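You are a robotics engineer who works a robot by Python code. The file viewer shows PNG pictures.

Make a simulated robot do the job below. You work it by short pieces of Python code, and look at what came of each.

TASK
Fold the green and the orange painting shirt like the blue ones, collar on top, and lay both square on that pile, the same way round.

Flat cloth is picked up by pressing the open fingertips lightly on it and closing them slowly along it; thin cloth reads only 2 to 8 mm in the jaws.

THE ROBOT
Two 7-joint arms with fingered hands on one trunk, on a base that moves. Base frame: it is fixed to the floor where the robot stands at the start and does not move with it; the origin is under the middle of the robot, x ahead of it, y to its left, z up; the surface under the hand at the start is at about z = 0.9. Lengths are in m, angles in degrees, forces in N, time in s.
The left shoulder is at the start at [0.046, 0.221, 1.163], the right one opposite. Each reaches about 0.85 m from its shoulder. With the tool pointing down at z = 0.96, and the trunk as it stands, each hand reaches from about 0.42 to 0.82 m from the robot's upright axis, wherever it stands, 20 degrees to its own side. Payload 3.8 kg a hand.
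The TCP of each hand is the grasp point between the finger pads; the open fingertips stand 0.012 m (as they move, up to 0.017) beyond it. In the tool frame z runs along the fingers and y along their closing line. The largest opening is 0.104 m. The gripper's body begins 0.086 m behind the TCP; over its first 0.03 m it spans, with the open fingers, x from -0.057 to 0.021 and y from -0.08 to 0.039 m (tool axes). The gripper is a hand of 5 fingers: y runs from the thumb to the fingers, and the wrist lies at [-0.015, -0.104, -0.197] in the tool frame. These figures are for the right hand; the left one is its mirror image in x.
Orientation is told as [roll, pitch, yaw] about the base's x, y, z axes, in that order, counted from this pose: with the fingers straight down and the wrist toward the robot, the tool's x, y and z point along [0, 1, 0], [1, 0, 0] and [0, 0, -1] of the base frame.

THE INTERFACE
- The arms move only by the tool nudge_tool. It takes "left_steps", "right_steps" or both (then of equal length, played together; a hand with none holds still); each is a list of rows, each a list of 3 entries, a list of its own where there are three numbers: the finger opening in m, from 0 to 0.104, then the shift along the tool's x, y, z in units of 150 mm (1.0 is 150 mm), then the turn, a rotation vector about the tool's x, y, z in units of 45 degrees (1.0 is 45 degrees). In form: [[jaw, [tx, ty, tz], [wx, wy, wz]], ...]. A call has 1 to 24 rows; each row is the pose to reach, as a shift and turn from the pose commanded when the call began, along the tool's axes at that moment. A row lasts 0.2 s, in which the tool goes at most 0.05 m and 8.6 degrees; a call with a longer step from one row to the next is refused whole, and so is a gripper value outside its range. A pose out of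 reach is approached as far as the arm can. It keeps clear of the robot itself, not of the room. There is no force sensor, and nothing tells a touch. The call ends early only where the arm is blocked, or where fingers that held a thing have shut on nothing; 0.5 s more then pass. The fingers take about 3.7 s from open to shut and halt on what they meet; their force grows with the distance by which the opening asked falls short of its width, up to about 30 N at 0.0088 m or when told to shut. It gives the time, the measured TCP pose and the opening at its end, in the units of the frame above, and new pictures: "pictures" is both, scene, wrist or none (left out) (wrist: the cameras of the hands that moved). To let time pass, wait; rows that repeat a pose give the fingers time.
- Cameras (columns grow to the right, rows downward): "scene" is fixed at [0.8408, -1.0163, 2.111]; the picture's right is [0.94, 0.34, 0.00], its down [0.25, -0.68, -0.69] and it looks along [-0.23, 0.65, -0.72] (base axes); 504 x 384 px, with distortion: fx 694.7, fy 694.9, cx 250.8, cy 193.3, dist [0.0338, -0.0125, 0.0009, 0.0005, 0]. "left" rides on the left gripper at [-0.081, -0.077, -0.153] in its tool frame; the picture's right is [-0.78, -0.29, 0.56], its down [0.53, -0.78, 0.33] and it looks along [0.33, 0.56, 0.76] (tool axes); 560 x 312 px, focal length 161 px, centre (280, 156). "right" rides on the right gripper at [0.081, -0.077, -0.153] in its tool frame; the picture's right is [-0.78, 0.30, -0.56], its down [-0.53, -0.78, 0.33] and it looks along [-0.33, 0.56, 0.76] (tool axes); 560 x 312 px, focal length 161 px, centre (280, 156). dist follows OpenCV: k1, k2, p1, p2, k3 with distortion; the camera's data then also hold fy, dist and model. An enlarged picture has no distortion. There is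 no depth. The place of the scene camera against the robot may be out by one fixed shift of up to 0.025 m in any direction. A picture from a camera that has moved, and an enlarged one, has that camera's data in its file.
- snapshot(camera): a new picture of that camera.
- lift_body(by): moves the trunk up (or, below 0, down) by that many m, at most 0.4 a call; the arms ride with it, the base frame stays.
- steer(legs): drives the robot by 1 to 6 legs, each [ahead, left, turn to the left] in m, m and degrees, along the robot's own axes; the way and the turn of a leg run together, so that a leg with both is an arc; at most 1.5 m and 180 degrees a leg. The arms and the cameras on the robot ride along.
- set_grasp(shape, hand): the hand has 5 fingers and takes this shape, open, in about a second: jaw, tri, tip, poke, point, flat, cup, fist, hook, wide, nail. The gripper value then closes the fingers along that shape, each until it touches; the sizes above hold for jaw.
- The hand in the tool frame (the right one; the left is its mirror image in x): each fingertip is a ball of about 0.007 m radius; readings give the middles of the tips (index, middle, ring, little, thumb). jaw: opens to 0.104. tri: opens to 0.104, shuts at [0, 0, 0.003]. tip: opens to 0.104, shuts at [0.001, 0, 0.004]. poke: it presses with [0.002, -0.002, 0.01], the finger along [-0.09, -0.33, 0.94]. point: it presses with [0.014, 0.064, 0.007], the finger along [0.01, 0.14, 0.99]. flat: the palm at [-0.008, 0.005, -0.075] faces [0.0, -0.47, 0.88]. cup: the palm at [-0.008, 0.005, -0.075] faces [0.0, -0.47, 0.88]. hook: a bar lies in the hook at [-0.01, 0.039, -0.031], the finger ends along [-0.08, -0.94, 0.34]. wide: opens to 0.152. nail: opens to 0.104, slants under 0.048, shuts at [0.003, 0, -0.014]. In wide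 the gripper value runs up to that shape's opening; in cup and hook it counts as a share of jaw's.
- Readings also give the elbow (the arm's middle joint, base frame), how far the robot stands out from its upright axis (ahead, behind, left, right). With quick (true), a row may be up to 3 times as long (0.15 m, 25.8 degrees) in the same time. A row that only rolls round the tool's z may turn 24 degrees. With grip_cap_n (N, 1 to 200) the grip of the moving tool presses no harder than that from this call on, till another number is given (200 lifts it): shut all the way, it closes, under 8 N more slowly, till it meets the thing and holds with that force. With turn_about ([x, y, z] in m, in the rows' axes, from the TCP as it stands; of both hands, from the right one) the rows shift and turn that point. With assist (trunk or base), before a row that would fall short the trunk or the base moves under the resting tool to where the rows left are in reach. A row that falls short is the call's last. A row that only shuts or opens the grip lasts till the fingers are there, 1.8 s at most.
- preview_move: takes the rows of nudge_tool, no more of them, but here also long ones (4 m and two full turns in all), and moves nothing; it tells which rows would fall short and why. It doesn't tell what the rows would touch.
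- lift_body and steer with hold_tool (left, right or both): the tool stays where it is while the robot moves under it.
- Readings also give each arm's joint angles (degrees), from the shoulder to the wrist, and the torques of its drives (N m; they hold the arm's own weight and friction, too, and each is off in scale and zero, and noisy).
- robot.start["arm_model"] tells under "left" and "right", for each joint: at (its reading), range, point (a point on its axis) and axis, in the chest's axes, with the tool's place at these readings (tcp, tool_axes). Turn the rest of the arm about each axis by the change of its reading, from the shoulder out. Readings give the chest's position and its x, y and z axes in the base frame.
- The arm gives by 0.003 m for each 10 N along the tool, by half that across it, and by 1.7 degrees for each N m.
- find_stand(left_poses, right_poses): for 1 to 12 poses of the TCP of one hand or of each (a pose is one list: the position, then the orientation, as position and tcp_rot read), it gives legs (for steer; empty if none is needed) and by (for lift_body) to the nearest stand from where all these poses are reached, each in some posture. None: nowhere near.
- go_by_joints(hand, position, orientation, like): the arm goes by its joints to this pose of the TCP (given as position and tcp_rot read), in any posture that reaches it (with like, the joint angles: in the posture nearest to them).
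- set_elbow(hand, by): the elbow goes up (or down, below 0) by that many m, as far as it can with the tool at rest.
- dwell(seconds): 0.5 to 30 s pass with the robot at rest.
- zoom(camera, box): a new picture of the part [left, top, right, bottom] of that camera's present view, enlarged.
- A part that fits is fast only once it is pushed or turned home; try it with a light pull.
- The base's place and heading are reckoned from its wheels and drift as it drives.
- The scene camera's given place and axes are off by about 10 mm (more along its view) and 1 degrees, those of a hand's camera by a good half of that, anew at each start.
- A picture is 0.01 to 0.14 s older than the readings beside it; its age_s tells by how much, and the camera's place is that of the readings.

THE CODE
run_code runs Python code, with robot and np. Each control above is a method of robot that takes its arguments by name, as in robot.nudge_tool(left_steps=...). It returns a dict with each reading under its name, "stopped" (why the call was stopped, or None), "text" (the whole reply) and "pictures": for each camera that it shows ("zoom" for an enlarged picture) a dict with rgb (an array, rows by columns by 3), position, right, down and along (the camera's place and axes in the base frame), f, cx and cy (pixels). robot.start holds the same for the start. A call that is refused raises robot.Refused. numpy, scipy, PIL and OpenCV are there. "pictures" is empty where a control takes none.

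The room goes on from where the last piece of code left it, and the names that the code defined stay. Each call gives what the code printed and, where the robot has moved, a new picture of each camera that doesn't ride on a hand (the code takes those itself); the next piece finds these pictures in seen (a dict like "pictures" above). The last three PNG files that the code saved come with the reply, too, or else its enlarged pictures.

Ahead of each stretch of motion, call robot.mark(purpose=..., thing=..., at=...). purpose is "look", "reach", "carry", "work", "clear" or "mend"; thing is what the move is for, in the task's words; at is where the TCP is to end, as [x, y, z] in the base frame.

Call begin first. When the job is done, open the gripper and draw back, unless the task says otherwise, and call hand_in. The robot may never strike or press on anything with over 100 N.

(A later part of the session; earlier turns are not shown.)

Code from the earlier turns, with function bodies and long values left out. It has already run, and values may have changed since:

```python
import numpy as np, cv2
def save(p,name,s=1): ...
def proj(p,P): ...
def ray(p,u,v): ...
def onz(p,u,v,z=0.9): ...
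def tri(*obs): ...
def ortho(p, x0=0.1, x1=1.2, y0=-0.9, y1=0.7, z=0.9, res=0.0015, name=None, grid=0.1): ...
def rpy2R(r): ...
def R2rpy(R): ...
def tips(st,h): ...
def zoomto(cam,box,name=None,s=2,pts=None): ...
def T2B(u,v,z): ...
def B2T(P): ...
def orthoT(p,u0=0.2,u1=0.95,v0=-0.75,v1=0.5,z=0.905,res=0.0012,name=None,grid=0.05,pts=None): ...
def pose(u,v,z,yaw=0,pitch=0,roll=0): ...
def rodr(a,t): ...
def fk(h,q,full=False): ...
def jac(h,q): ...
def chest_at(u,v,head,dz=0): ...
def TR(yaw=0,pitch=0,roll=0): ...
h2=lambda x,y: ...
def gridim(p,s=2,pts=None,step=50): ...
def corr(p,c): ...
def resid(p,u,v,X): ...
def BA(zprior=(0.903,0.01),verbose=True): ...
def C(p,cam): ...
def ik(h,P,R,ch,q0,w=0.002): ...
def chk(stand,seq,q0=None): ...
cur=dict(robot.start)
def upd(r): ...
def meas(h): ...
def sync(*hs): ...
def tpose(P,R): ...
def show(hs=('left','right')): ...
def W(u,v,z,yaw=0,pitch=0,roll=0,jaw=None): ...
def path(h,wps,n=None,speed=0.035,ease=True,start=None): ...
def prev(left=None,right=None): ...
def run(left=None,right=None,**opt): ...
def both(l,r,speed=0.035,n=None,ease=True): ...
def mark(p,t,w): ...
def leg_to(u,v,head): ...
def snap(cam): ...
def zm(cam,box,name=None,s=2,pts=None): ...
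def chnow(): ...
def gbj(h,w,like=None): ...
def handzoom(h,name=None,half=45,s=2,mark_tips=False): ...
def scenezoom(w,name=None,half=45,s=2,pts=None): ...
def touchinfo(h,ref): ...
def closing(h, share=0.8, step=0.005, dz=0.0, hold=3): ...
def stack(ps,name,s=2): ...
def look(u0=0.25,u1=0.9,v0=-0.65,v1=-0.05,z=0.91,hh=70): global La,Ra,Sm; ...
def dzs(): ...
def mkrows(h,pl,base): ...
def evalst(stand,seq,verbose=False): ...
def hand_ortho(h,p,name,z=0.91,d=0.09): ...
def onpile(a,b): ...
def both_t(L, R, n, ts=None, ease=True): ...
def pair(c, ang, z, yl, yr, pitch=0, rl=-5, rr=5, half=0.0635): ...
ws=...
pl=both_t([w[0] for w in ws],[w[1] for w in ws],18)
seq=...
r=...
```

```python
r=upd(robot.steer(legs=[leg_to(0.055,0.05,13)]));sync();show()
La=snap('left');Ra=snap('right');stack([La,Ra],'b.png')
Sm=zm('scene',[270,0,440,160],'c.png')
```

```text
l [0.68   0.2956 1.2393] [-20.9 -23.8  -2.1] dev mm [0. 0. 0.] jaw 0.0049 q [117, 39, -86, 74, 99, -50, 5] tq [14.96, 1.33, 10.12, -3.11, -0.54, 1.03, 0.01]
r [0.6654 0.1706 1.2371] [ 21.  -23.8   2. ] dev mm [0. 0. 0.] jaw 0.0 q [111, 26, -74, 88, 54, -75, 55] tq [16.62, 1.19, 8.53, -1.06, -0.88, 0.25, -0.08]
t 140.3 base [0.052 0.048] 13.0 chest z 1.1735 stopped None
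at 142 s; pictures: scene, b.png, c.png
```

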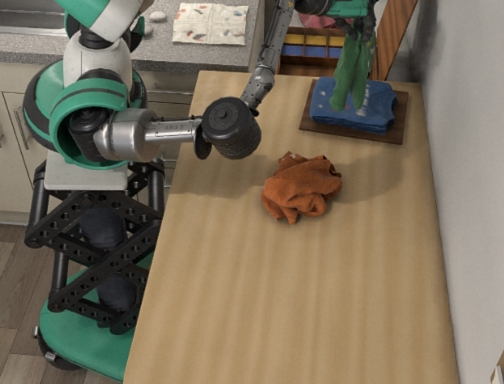

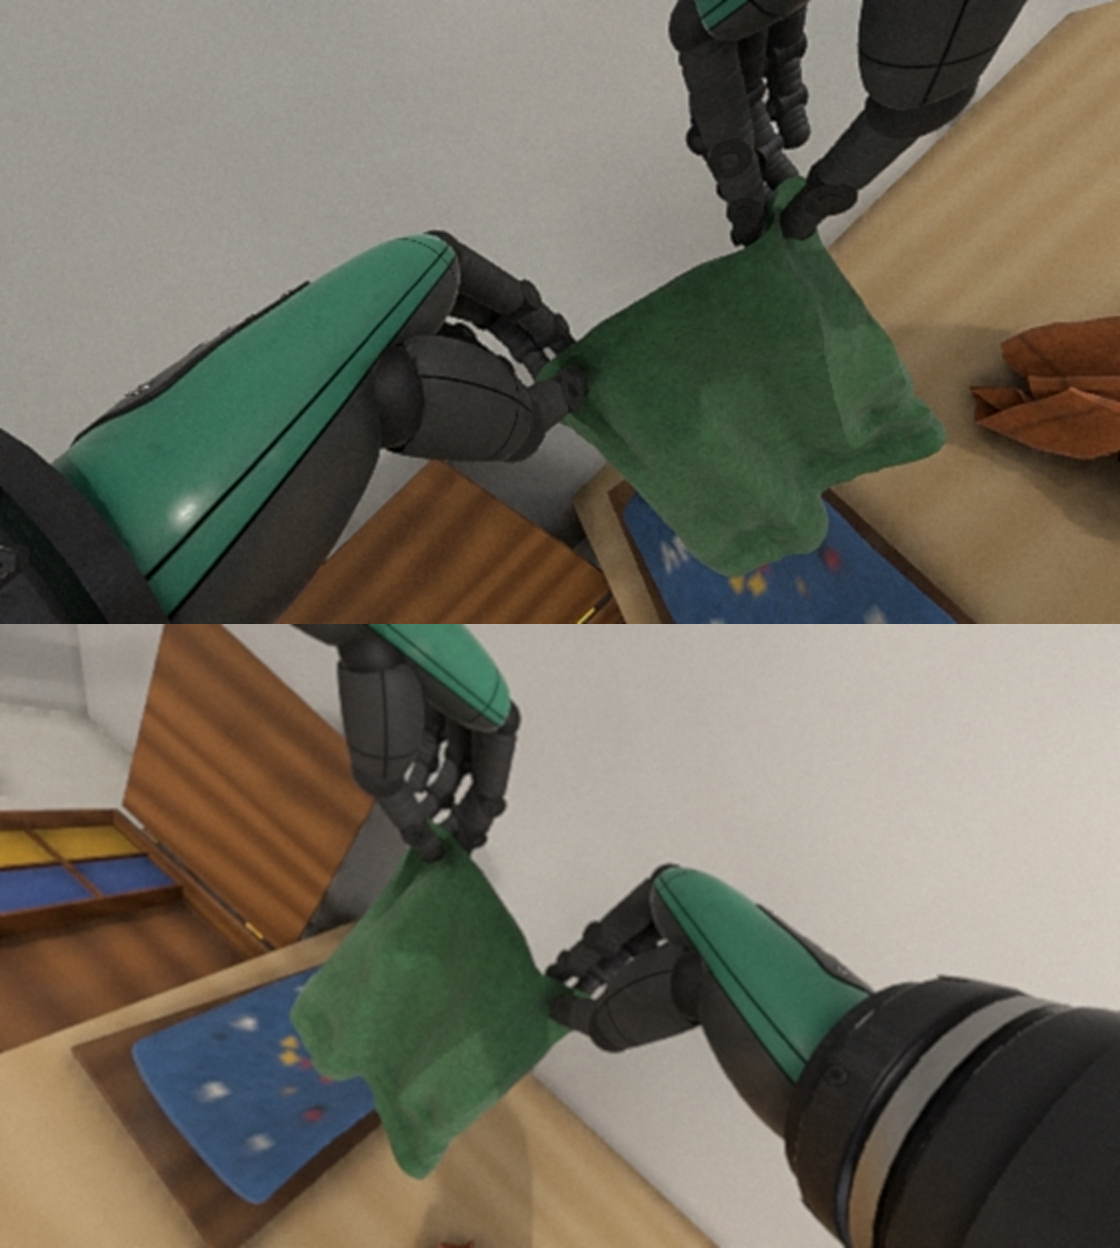

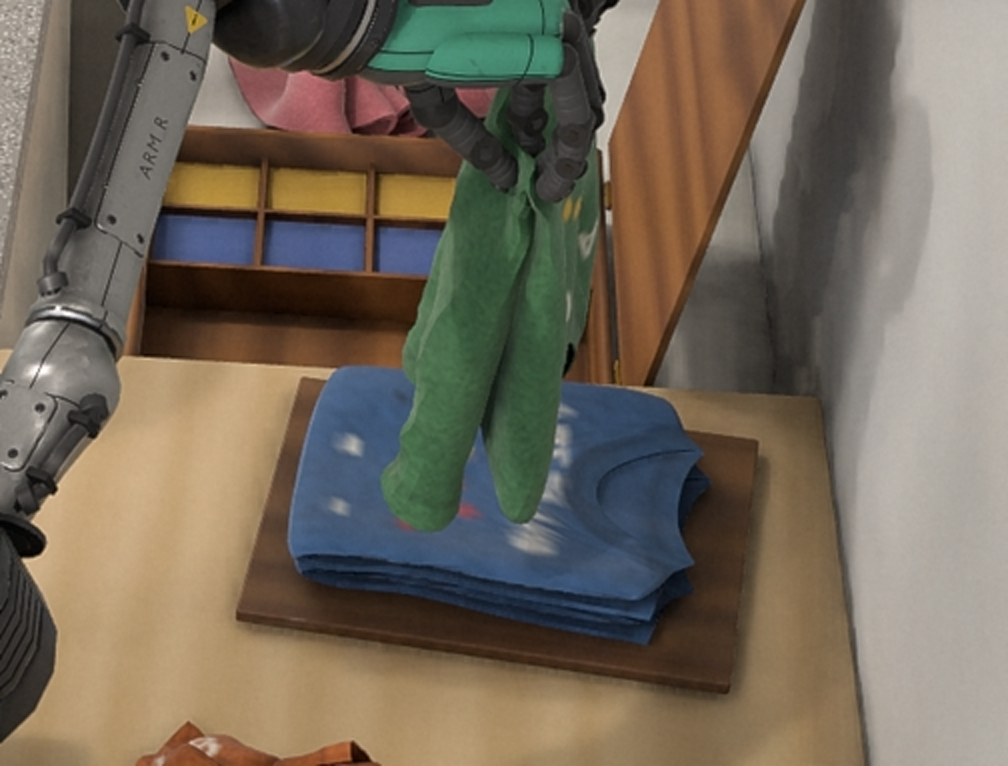

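```python
g=lambda x,y:h2(x,y-624)
for nm,q in {'A':(213,1090),'B':(259,1142),'red':(313,1114),'near right':(258,1200),'near left':(135,1046)}.items(): print(nm,B2T(onz(Ra,*g(*q),0.945)).round(3),end=' ')
print()
for nm,q in {'A':(347,443),'B':(338,505),'near right':(292,550),'near left':(338,370)}.items(): print(nm,B2T(onz(Sm,*h2(*q),0.945)).round(3),end=' ')
print()
for nm,obs in {'A':[(Ra,*g(213,1090)),(Sm,*h2(347,443))],'yellow':[(Ra,*g(290,1058)),(La,*h2(755,582))],'lid top':[(Ra,*g(378,795)),(La,*h2(443,461))],'hinge':[(Ra,*g(256,932)),(La,*h2(590,612)),(Sm,*h2(616,368))],
 'hem R':[(Ra,*g(418,1175)),(La,*h2(942,437)),(Sm,*h2(400,505))],'hem L':[(Ra,*g(294,1015)),(La,*h2(733,574))],'tip R':[(Sm,*h2(512,178)),(La,*h2(795,222))]}.items():
    X,e=tri(*obs);print(nm,B2T(X).round(3),e)
print(B2T(tips(cur,'right'))[4].round(3))
orthoT(Ra,u0=0.5,u1=0.9,v0=0.1,v1=0.5,z=0.945,res=0.0006,name='a.png')
```

```text
A [0.599 0.324 0.945] B [0.596 0.263 0.945] red [0.634 0.252 0.945] near right [0.573 0.227 0.945] near left [0.587 0.392 0.945] 
A [0.606 0.321 0.945] B [0.603 0.265 0.945] near right [0.579 0.223 0.945] near left [0.598 0.389 0.945] 
A [0.603 0.326 0.94 ] [0.0027, 0.0027]
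yellow [0.658 0.314 0.935] [0.0012, 0.0012]
lid top [0.842 0.48  1.134] [0.0067, 0.0067]
hinge [0.768 0.52  0.861] [0.0046, 0.0042, 0.0054]
hem R [0.625 0.149 1.038] [0.0028, 0.0039, 0.0066]
hem L [0.64  0.311 1.046] [0.0005, 0.0005]
tip R [0.664 0.163 1.226] [0.0026, 0.0026]
[0.656 0.165 1.229]
at 142 s; pictures: a.png
```

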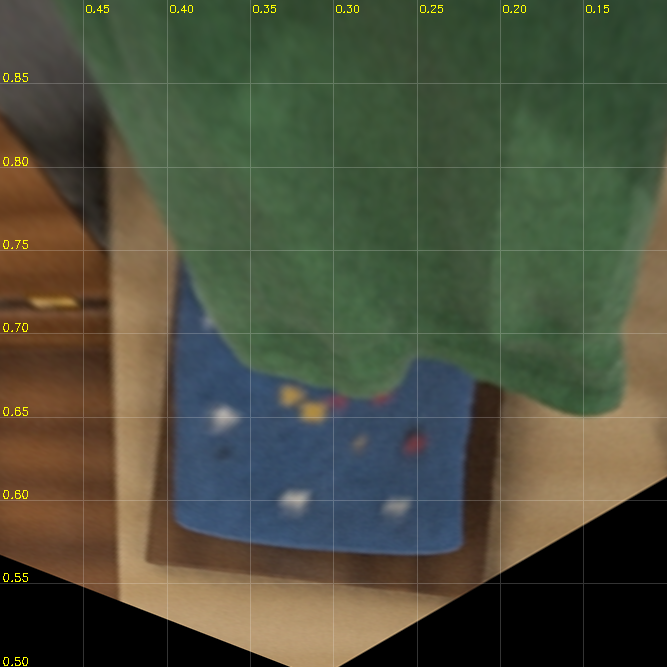

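```python
P0=np.array([0.574,0.306])
def pp(a,z,pitch,b=0,yl=-14,yr=27): return pair(onpile(a,b),-6,z,yl,yr,pitch,-2,2)
ws=[pp(0.19,1.225,-30),pp(0.238,1.19,-33),pp(0.228,1.16,-33),pp(0.18,1.148,-33),pp(0.13,1.135,-33)]
pl=both_t([w[0] for w in ws],[w[1] for w in ws],18);r=prev(**pl)
if r['text'].startswith('every row'):
    r=run(**pl);show()
    La=snap('left');Ra=snap('right');stack([La,Ra],'b.png')
    Sm=zm('scene',[280,20,430,150],'c.png')
```

```text
left hand would fall short: row 9, 10 (row 9: the arm is stretched; short by 0.005 m and 0.0 degrees; another posture of the arm reaches the last pose; with assist the robot looks for a place from which the rows are in reach)
left fingertips at the last pose, as now bent (base frame): [[0.613, 0.511, 1.138], [0.612, 0.529, 1.137], [0.607, 0.547, 1.137], [0.604, 0.562, 1.148], [0.596, 0.514, 1.132]]
right fingertips at the last pose, as now bent (base frame): [[0.616, 0.403, 1.134], [0.631, 0.387, 1.132], [0.636, 0.371, 1.134], [0.64, 0.355, 1.146], [0.612, 0.387, 1.126]]
at 142 s; pictures: scene
```

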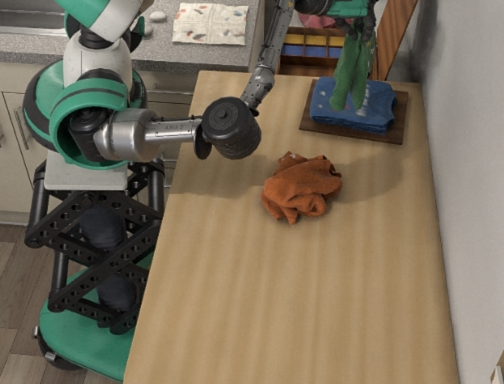

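```python
ws=[pp(0.19,1.222,-33,yl=-11),pp(0.233,1.185,-39,yl=-9),pp(0.224,1.158,-39,yl=-9),pp(0.18,1.147,-38,yl=-10),pp(0.13,1.134,-36,yl=-12)]
pl=both_t([w[0] for w in ws],[w[1] for w in ws],18);r=prev(**pl)
if r['text'].startswith('every row'):
    r=run(**pl);show()
    La=snap('left');Ra=snap('right');stack([La,Ra],'b.png')
    Sm=zm('scene',[280,20,430,150],'c.png')
```

```text
every row is in reach
left fingertips at the last pose, as now bent (base frame): [[0.613, 0.511, 1.138], [0.612, 0.529, 1.137], [0.606, 0.547, 1.136], [0.602, 0.563, 1.147], [0.597, 0.514, 1.131]]
right fingertips at the last pose, as now bent (base frame): [[0.617, 0.403, 1.133], [0.631, 0.387, 1.131], [0.636, 0.371, 1.133], [0.64, 0.355, 1.145], [0.613, 0.387, 1.124]]
l [0.7099 0.3558 1.1347] [-18.3 -35.8  -1.9] dev mm [-0.1  0.3  0.7] jaw 0.0053 q [101, 49, -86, 81, 93, -25, 0] tq [15.56, 2.55, 11.04, -1.98, -0.41, 1.17, 0.04]
r [0.6964 0.2301 1.1347] [ 21.1 -36.1   1.9] dev mm [-0.2  0.8  0.7] jaw 0.0 q [98, 22, -81, 90, 25, -63, 72] tq [17.57, 0.46, 9.04, -0.05, -0.97, -0.02, -0.06]
t 146.3 base [0.052 0.048] 13.0 chest z 1.1738 stopped None
at 147 s; pictures: scene, b.png, c.png
```

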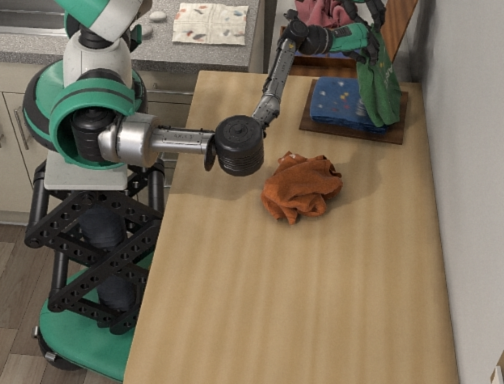

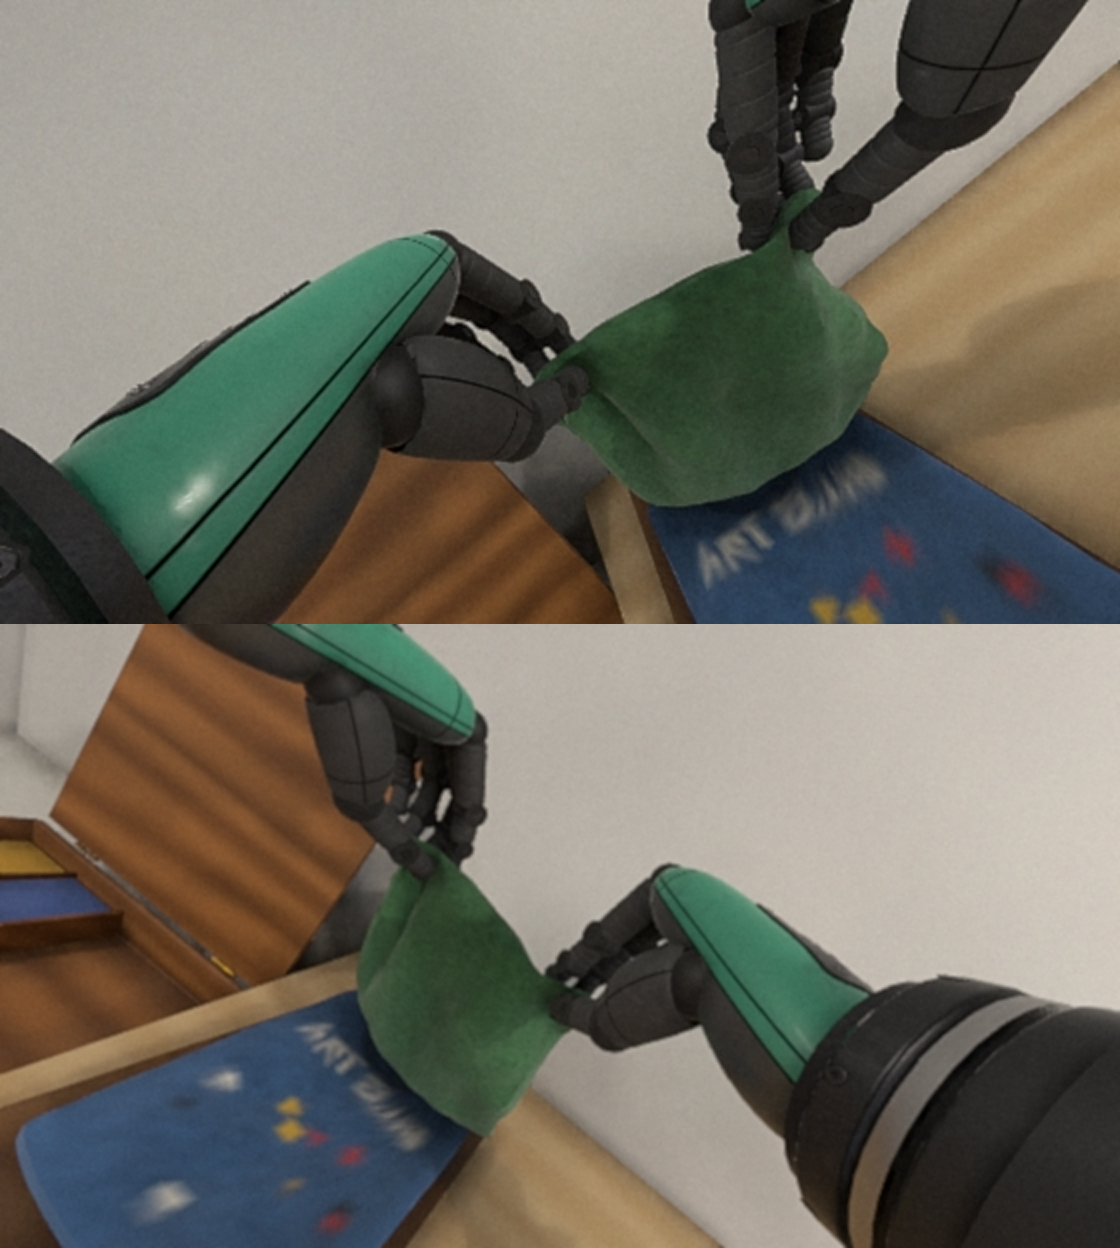

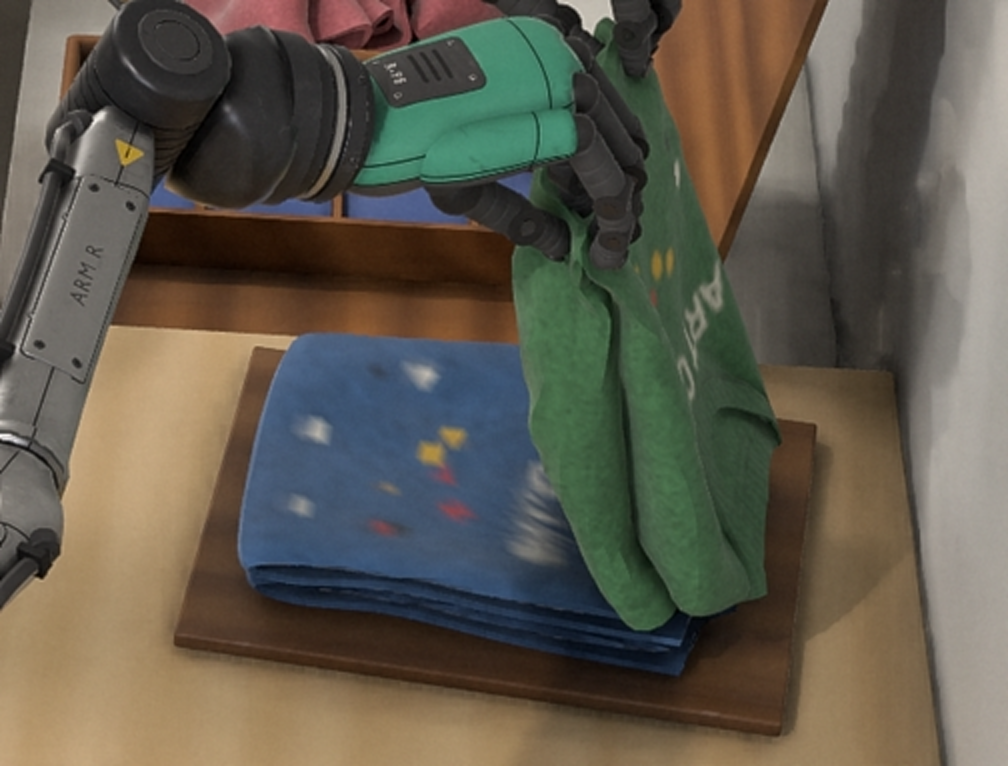

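```python
ws=[pp(0.085,1.10,-36,0.002,-13),pp(0.045,1.05,-36,0.003),pp(0.022,0.995,-36,0.003)]
pl=both_t([w[0] for w in ws],[w[1] for w in ws],12);r=prev(**pl)
if r['text'].startswith('every row'):
    r=run(**pl);show()
    La=snap('left');Ra=snap('right');stack([La,Ra],'b.png')
    Sm=zm('scene',[280,40,430,150],'c.png')
```

```text
every row is in reach
left fingertips at the last pose, as now bent (base frame): [[0.506, 0.498, 0.999], [0.505, 0.517, 0.998], [0.5, 0.534, 0.997], [0.496, 0.55, 1.008], [0.489, 0.502, 0.992]]
right fingertips at the last pose, as now bent (base frame): [[0.509, 0.391, 0.994], [0.525, 0.375, 0.993], [0.529, 0.359, 0.994], [0.532, 0.343, 1.006], [0.506, 0.374, 0.985]]
l [0.602  0.3701 0.9962] [-20.2 -36.2  -1.9] dev mm [-0.8  0.3  1.2] jaw 0.0053 q [88, 70, -92, 105, 75, -8, 11] tq [10.99, 4.08, 11.52, -1.15, -0.32, 0.93, 0.03]
r [0.5886 0.2441 0.9953] [ 21.  -36.1   2. ] dev mm [-1.   0.5  0.3] jaw 0.0 q [86, 22, -92, 108, 5, -76, 90] tq [14.51, -0.17, 8.44, 1.68, -1.01, -0.4, -0.09]
t 149.4 base [0.052 0.048] 13.0 chest z 1.1737 stopped None
at 150 s; pictures: scene, b.png, c.png
```

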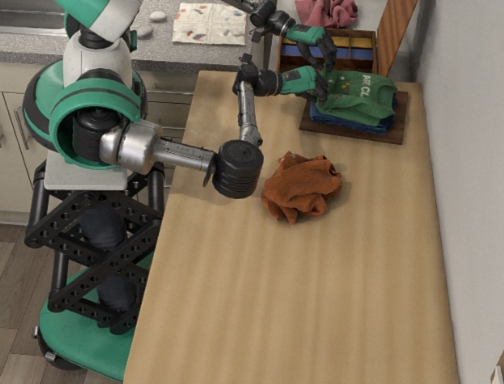

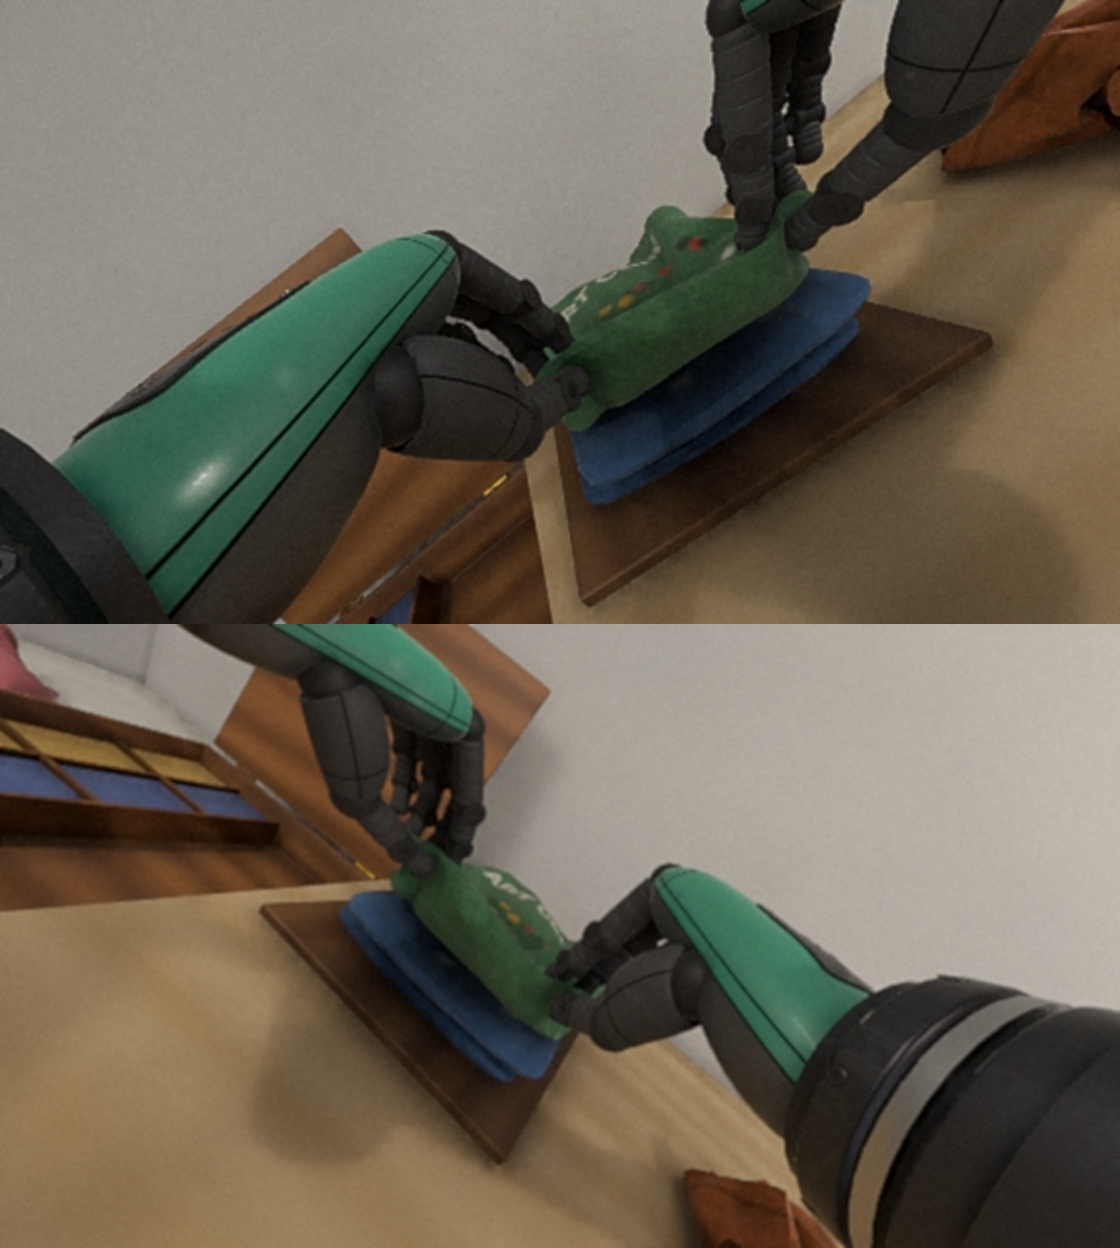

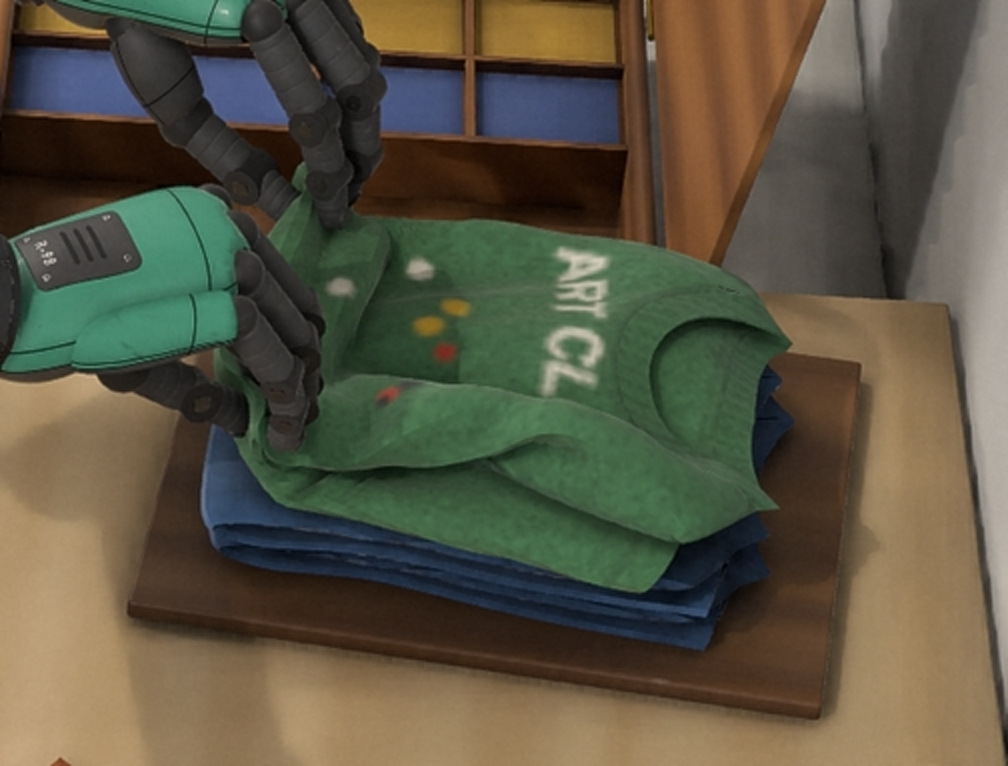

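```python
ws=[pair(onpile(0.01,0.002),-6,0.982,-14,27,-41,-2,2,half=0.066),pair(onpile(0.0,0.001),-6,0.968,-14,27,-45,-2,2,half=0.067)]
pl=both_t([w[0] for w in ws],[w[1] for w in ws],6);r=prev(**pl)
if r['text'].startswith('every row'):
    r=run(**pl);show()
    La=handzoom('left',None,90);Ra=handzoom('right',None,90);stack([La,Ra],'b.png')
    Sm=zm('scene',[280,40,430,150],'c.png')
```

```text
every row is in reach
left fingertips at the last pose, as now bent (base frame): [[0.483, 0.497, 0.974], [0.483, 0.515, 0.972], [0.478, 0.533, 0.97], [0.472, 0.549, 0.981], [0.468, 0.5, 0.964]]
right fingertips at the last pose, as now bent (base frame): [[0.489, 0.382, 0.967], [0.504, 0.366, 0.967], [0.508, 0.35, 0.967], [0.51, 0.333, 0.978], [0.486, 0.367, 0.957]]
l [0.5804 0.3737 0.9692] [-20.1 -45.1  -2. ] dev mm [-0.7  0.1  1.2] jaw 0.0053 q [55, 73, -65, 108, 64, 3, 12] tq [10.12, 8.87, 11.13, -0.49, -0.3, 1.03, -0.01]
r [0.5667 0.2417 0.9693] [ 20.8 -44.9   2. ] dev mm [-0.4  1.3  1.3] jaw 0.0 q [81, 21, -99, 110, -12, -81, 98] tq [13.78, 0.0, 7.71, 2.06, -0.84, -0.74, -0.21]
t 151.3 base [0.052 0.048] 13.0 chest z 1.1735 stopped None
at 156 s; pictures: scene, b.png, c.png
```

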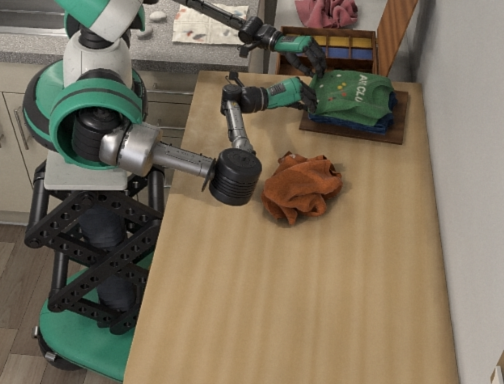

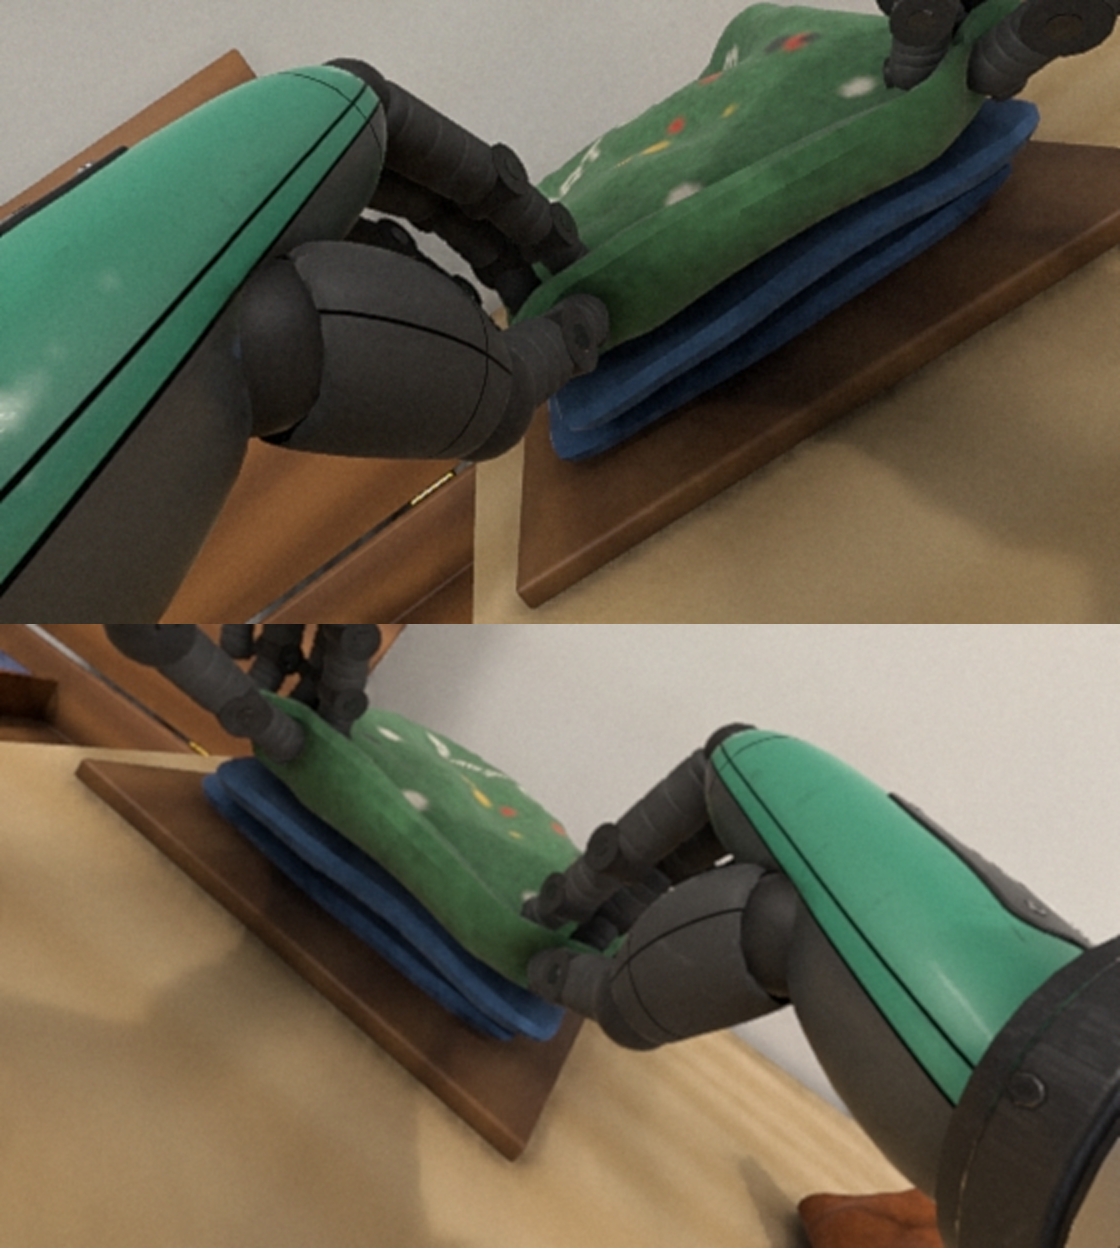

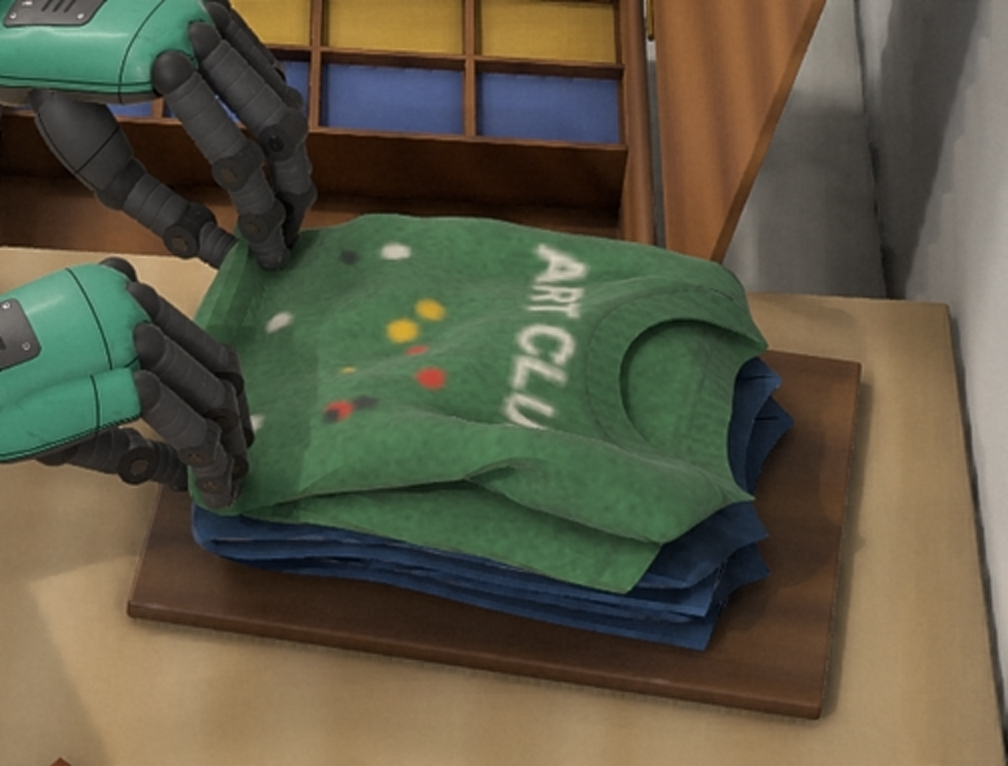

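```python
def q2(a,z,p,j=None,half=0.067):
    l,r_=pair(onpile(a,0.001),-6,z,-14,27,p,-2,2,half=half);l[6]=j;r_[6]=j;return l,r_
ws=[q2(0.004,0.967,-45),q2(0.009,0.966,-45),q2(0.01,0.968,-45,0.014),q2(0.012,0.971,-44,0.022),q2(0.013,0.975,-43,0.03),q2(0.011,0.983,-41,0.036),q2(0.005,0.998,-38,0.04),q2(-0.005,1.02,-34,0.04),q2(-0.02,1.045,-30,0.04,0.075),q2(-0.035,1.06,-27,0.04,0.085)]
L=[w[0] for w in ws];R=[w[1] for w in ws]
r=prev(left=L,right=R)
if r['text'].startswith('every row'):
    mark('clear','green shirt, on the pile',(*onpile(-0.035,-0.085),1.06))
    r=run(left=L,right=R);show()
    La=handzoom('left',None,110);Ra=handzoom('right',None,110);stack([La,Ra],'b.png')
    Sm=zm('scene',[290,50,420,150],'c.png')
```

```text
every row is in reach
left fingertips at the last pose, as now bent (base frame): [[0.447, 0.509, 1.062], [0.446, 0.528, 1.061], [0.441, 0.545, 1.061], [0.439, 0.561, 1.073], [0.43, 0.513, 1.058]]
right fingertips at the last pose, as now bent (base frame): [[0.457, 0.36, 1.059], [0.471, 0.343, 1.057], [0.475, 0.327, 1.059], [0.481, 0.312, 1.072], [0.451, 0.343, 1.052]]
l [0.5481 0.3956 1.0614] [-20.1 -27.   -2.1] dev mm [-0.1  0.4  1.4] jaw 0.0384 q [96, 79, -86, 112, 94, -29, -1] tq [8.86, 1.22, 10.98, -1.21, -0.17, 1.05, 0.05]
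r [0.5307 0.2263 1.0608] [ 21.1 -26.9   1.7] dev mm [0.3 0.2 0.8] jaw 0.0384 q [91, 22, -82, 117, 25, -89, 82] tq [14.65, 0.61, 8.98, 0.55, -1.11, 0.15, 0.01]
t 163.6 base [0.052 0.048] 13.0 chest z 1.1736 stopped None
at 164 s; pictures: scene, b.png, c.png
```

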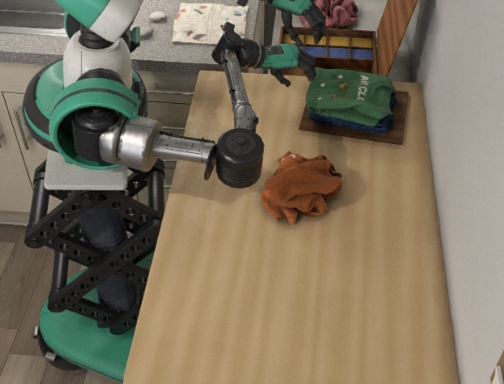

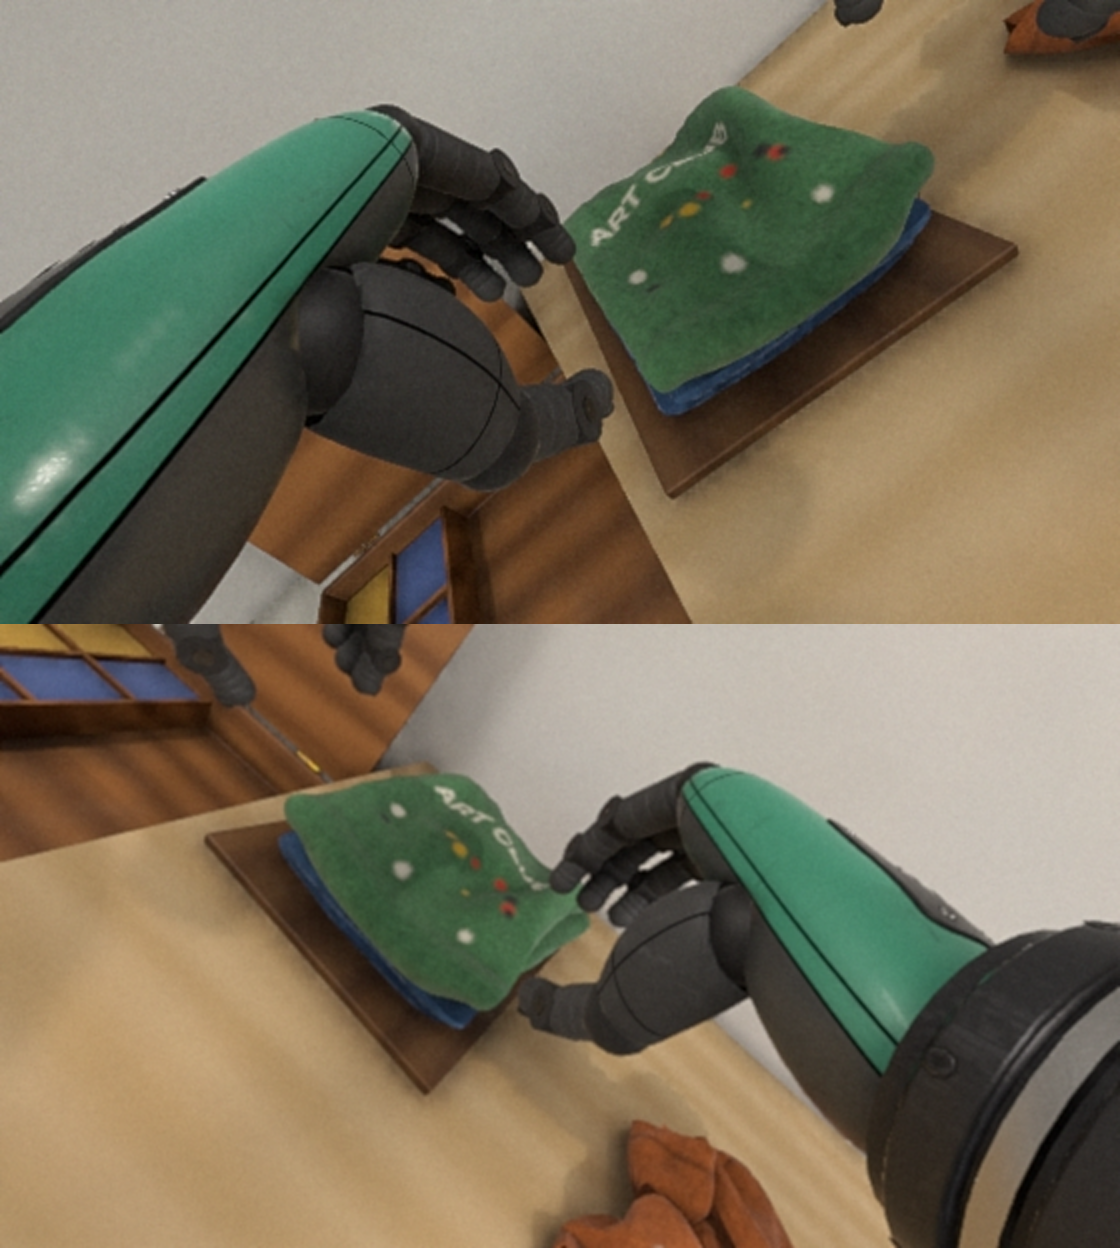

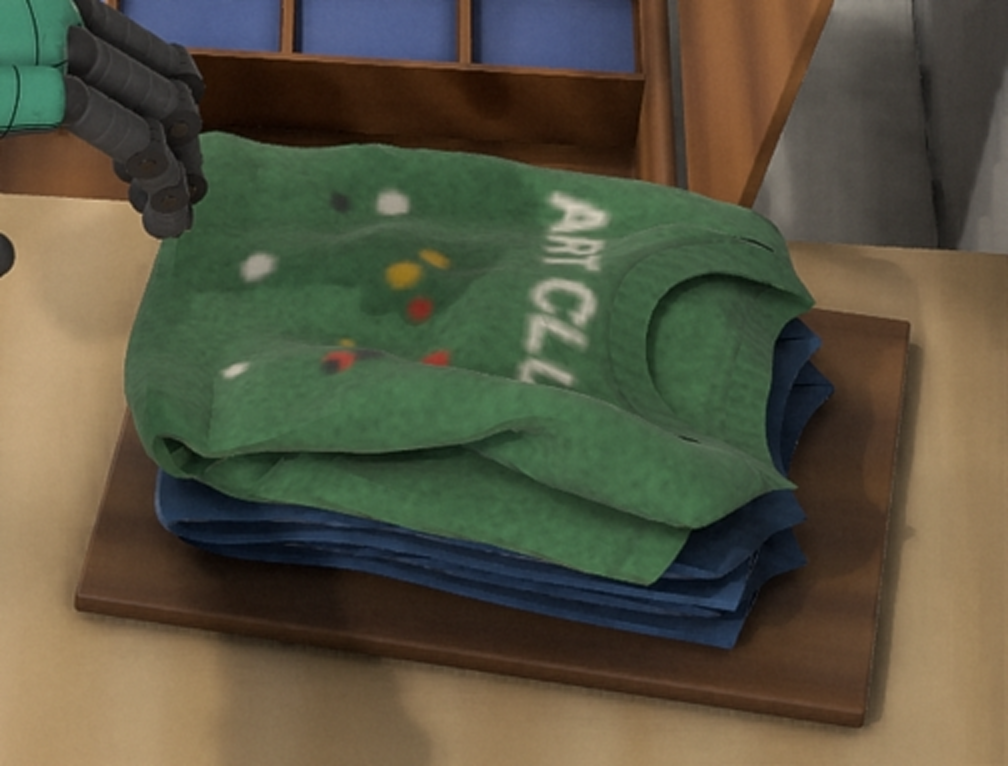

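```python
Za=zm('left',[290,70,430,200],'a.png');Zb=zm('right',[200,100,320,200],'b.png');Zc=zm('scene',[305,75,385,135],'c.png')
for nm,a,b,c in [('A',(733,263),(402,870),(258,267)),('B',(823,193),(465,937),(235,370)),('W',(638,276),(398,811),(392,203)),('redblk',(776,152),(508,908),(340,360)),('yel',(688,210),(461,850),(402,274))]:
    X,e=tri((La,*h2(*a)),(Ra,*g(*b)),(Sm,*h2(*c)));print(nm,B2T(X).round(3),e)
X,e=tri((La,*h2(733,87)),(Sm,*h2(540,400)));print('hump',B2T(X).round(3),e)
```

```text
A [0.605 0.32  0.971] [0.0015, 0.0016, 0.0013]
B [0.598 0.26  0.971] [0.0014, 0.0017, 0.0019]
W [0.651 0.362 0.971] [0.0016, 0.0019, 0.0009]
redblk [0.634 0.252 0.985] [0.0013, 0.0011, 0.001]
yel [0.655 0.309 0.981] [0.0005, 0.0008, 0.0004]
hump [0.7   0.219 1.001] [0.0004, 0.0004]
at 164 s; pictures: a.png, b.png, c.png
```

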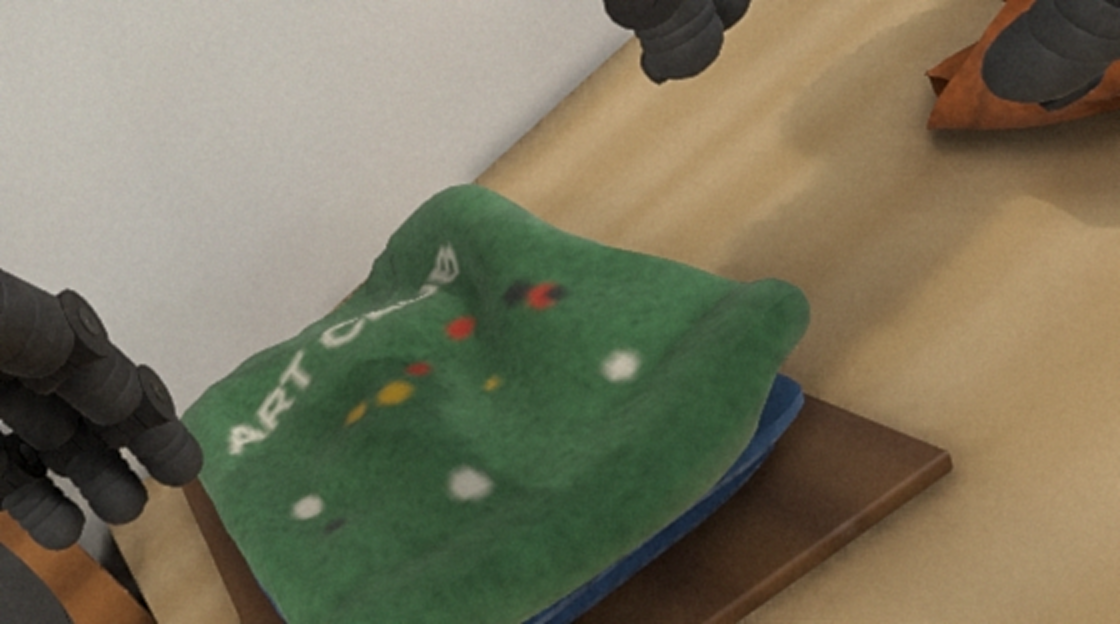

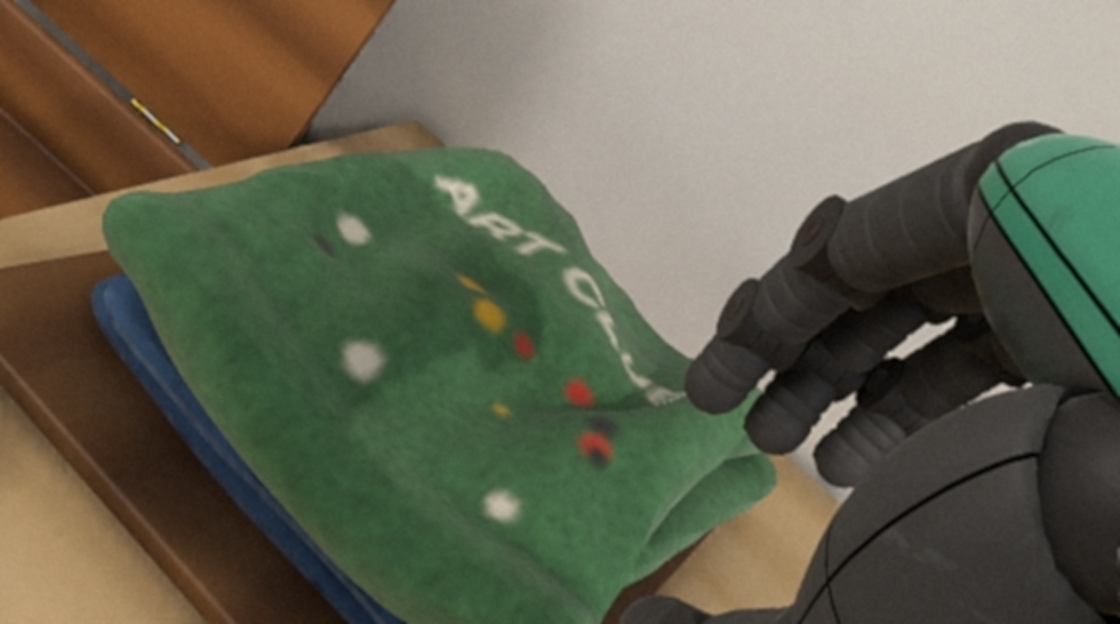

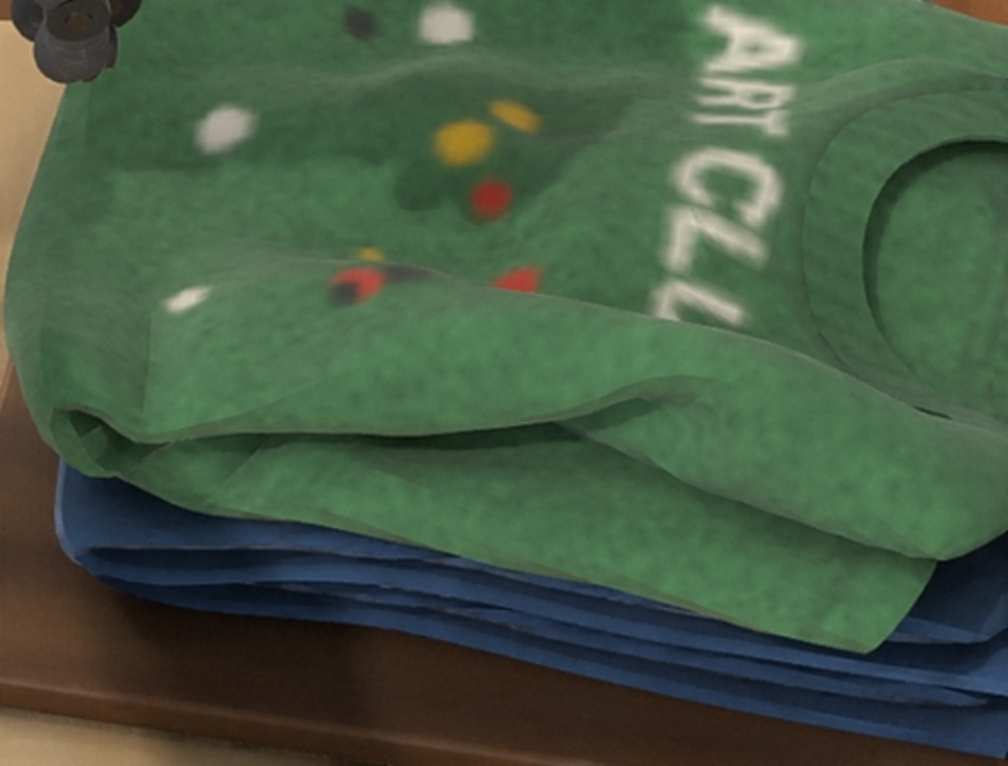

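```python
mark('work','green shirt, pat the edge flat',(0.678,0.226,0.972))
R=[W(0.62,0.232,1.06,10,-10,0,jaw=0.052),W(0.677,0.236,1.025,2,0,0),W(0.678,0.233,0.99,2,0,0),W(0.678,0.226,0.968,2,0,0)]
pl=path('right',R,n=12);r=prev(right=pl)
if r['text'].startswith('every row'):
    r=run(right=pl);show(('right',))
    Sm=zm('scene',[290,50,420,150],'a.png')
    r=run(right=path('right',[W(0.678,0.224,1.0,2,0,0),W(0.655,0.19,1.06,4,-3,0)],n=6))
    La=handzoom('left',None,110);Ra=handzoom('right',None,110);stack([La,Ra],'b.png')
    Sm=zm('scene',[290,50,420,150],'c.png')
```

```text
every row is in reach
right fingertips at the last pose, as now bent (base frame): [[0.626, 0.399, 0.964], [0.631, 0.383, 0.964], [0.635, 0.366, 0.967], [0.642, 0.353, 0.98], [0.576, 0.378, 0.965]]
r [0.678  0.2262 0.9705] [ 2.1 -0.3 -0.2] dev mm [0.  0.2 2.5] jaw 0.0505 q [89, 4, -77, 61, 43, -82, 67] tq [17.32, -0.03, 6.38, 1.53, -0.62, -0.08, -0.1]
t 166.4 base [0.052 0.048] 13.0 chest z 1.174 stopped None
at 169 s; pictures: scene, a.png, b.png, c.png
```

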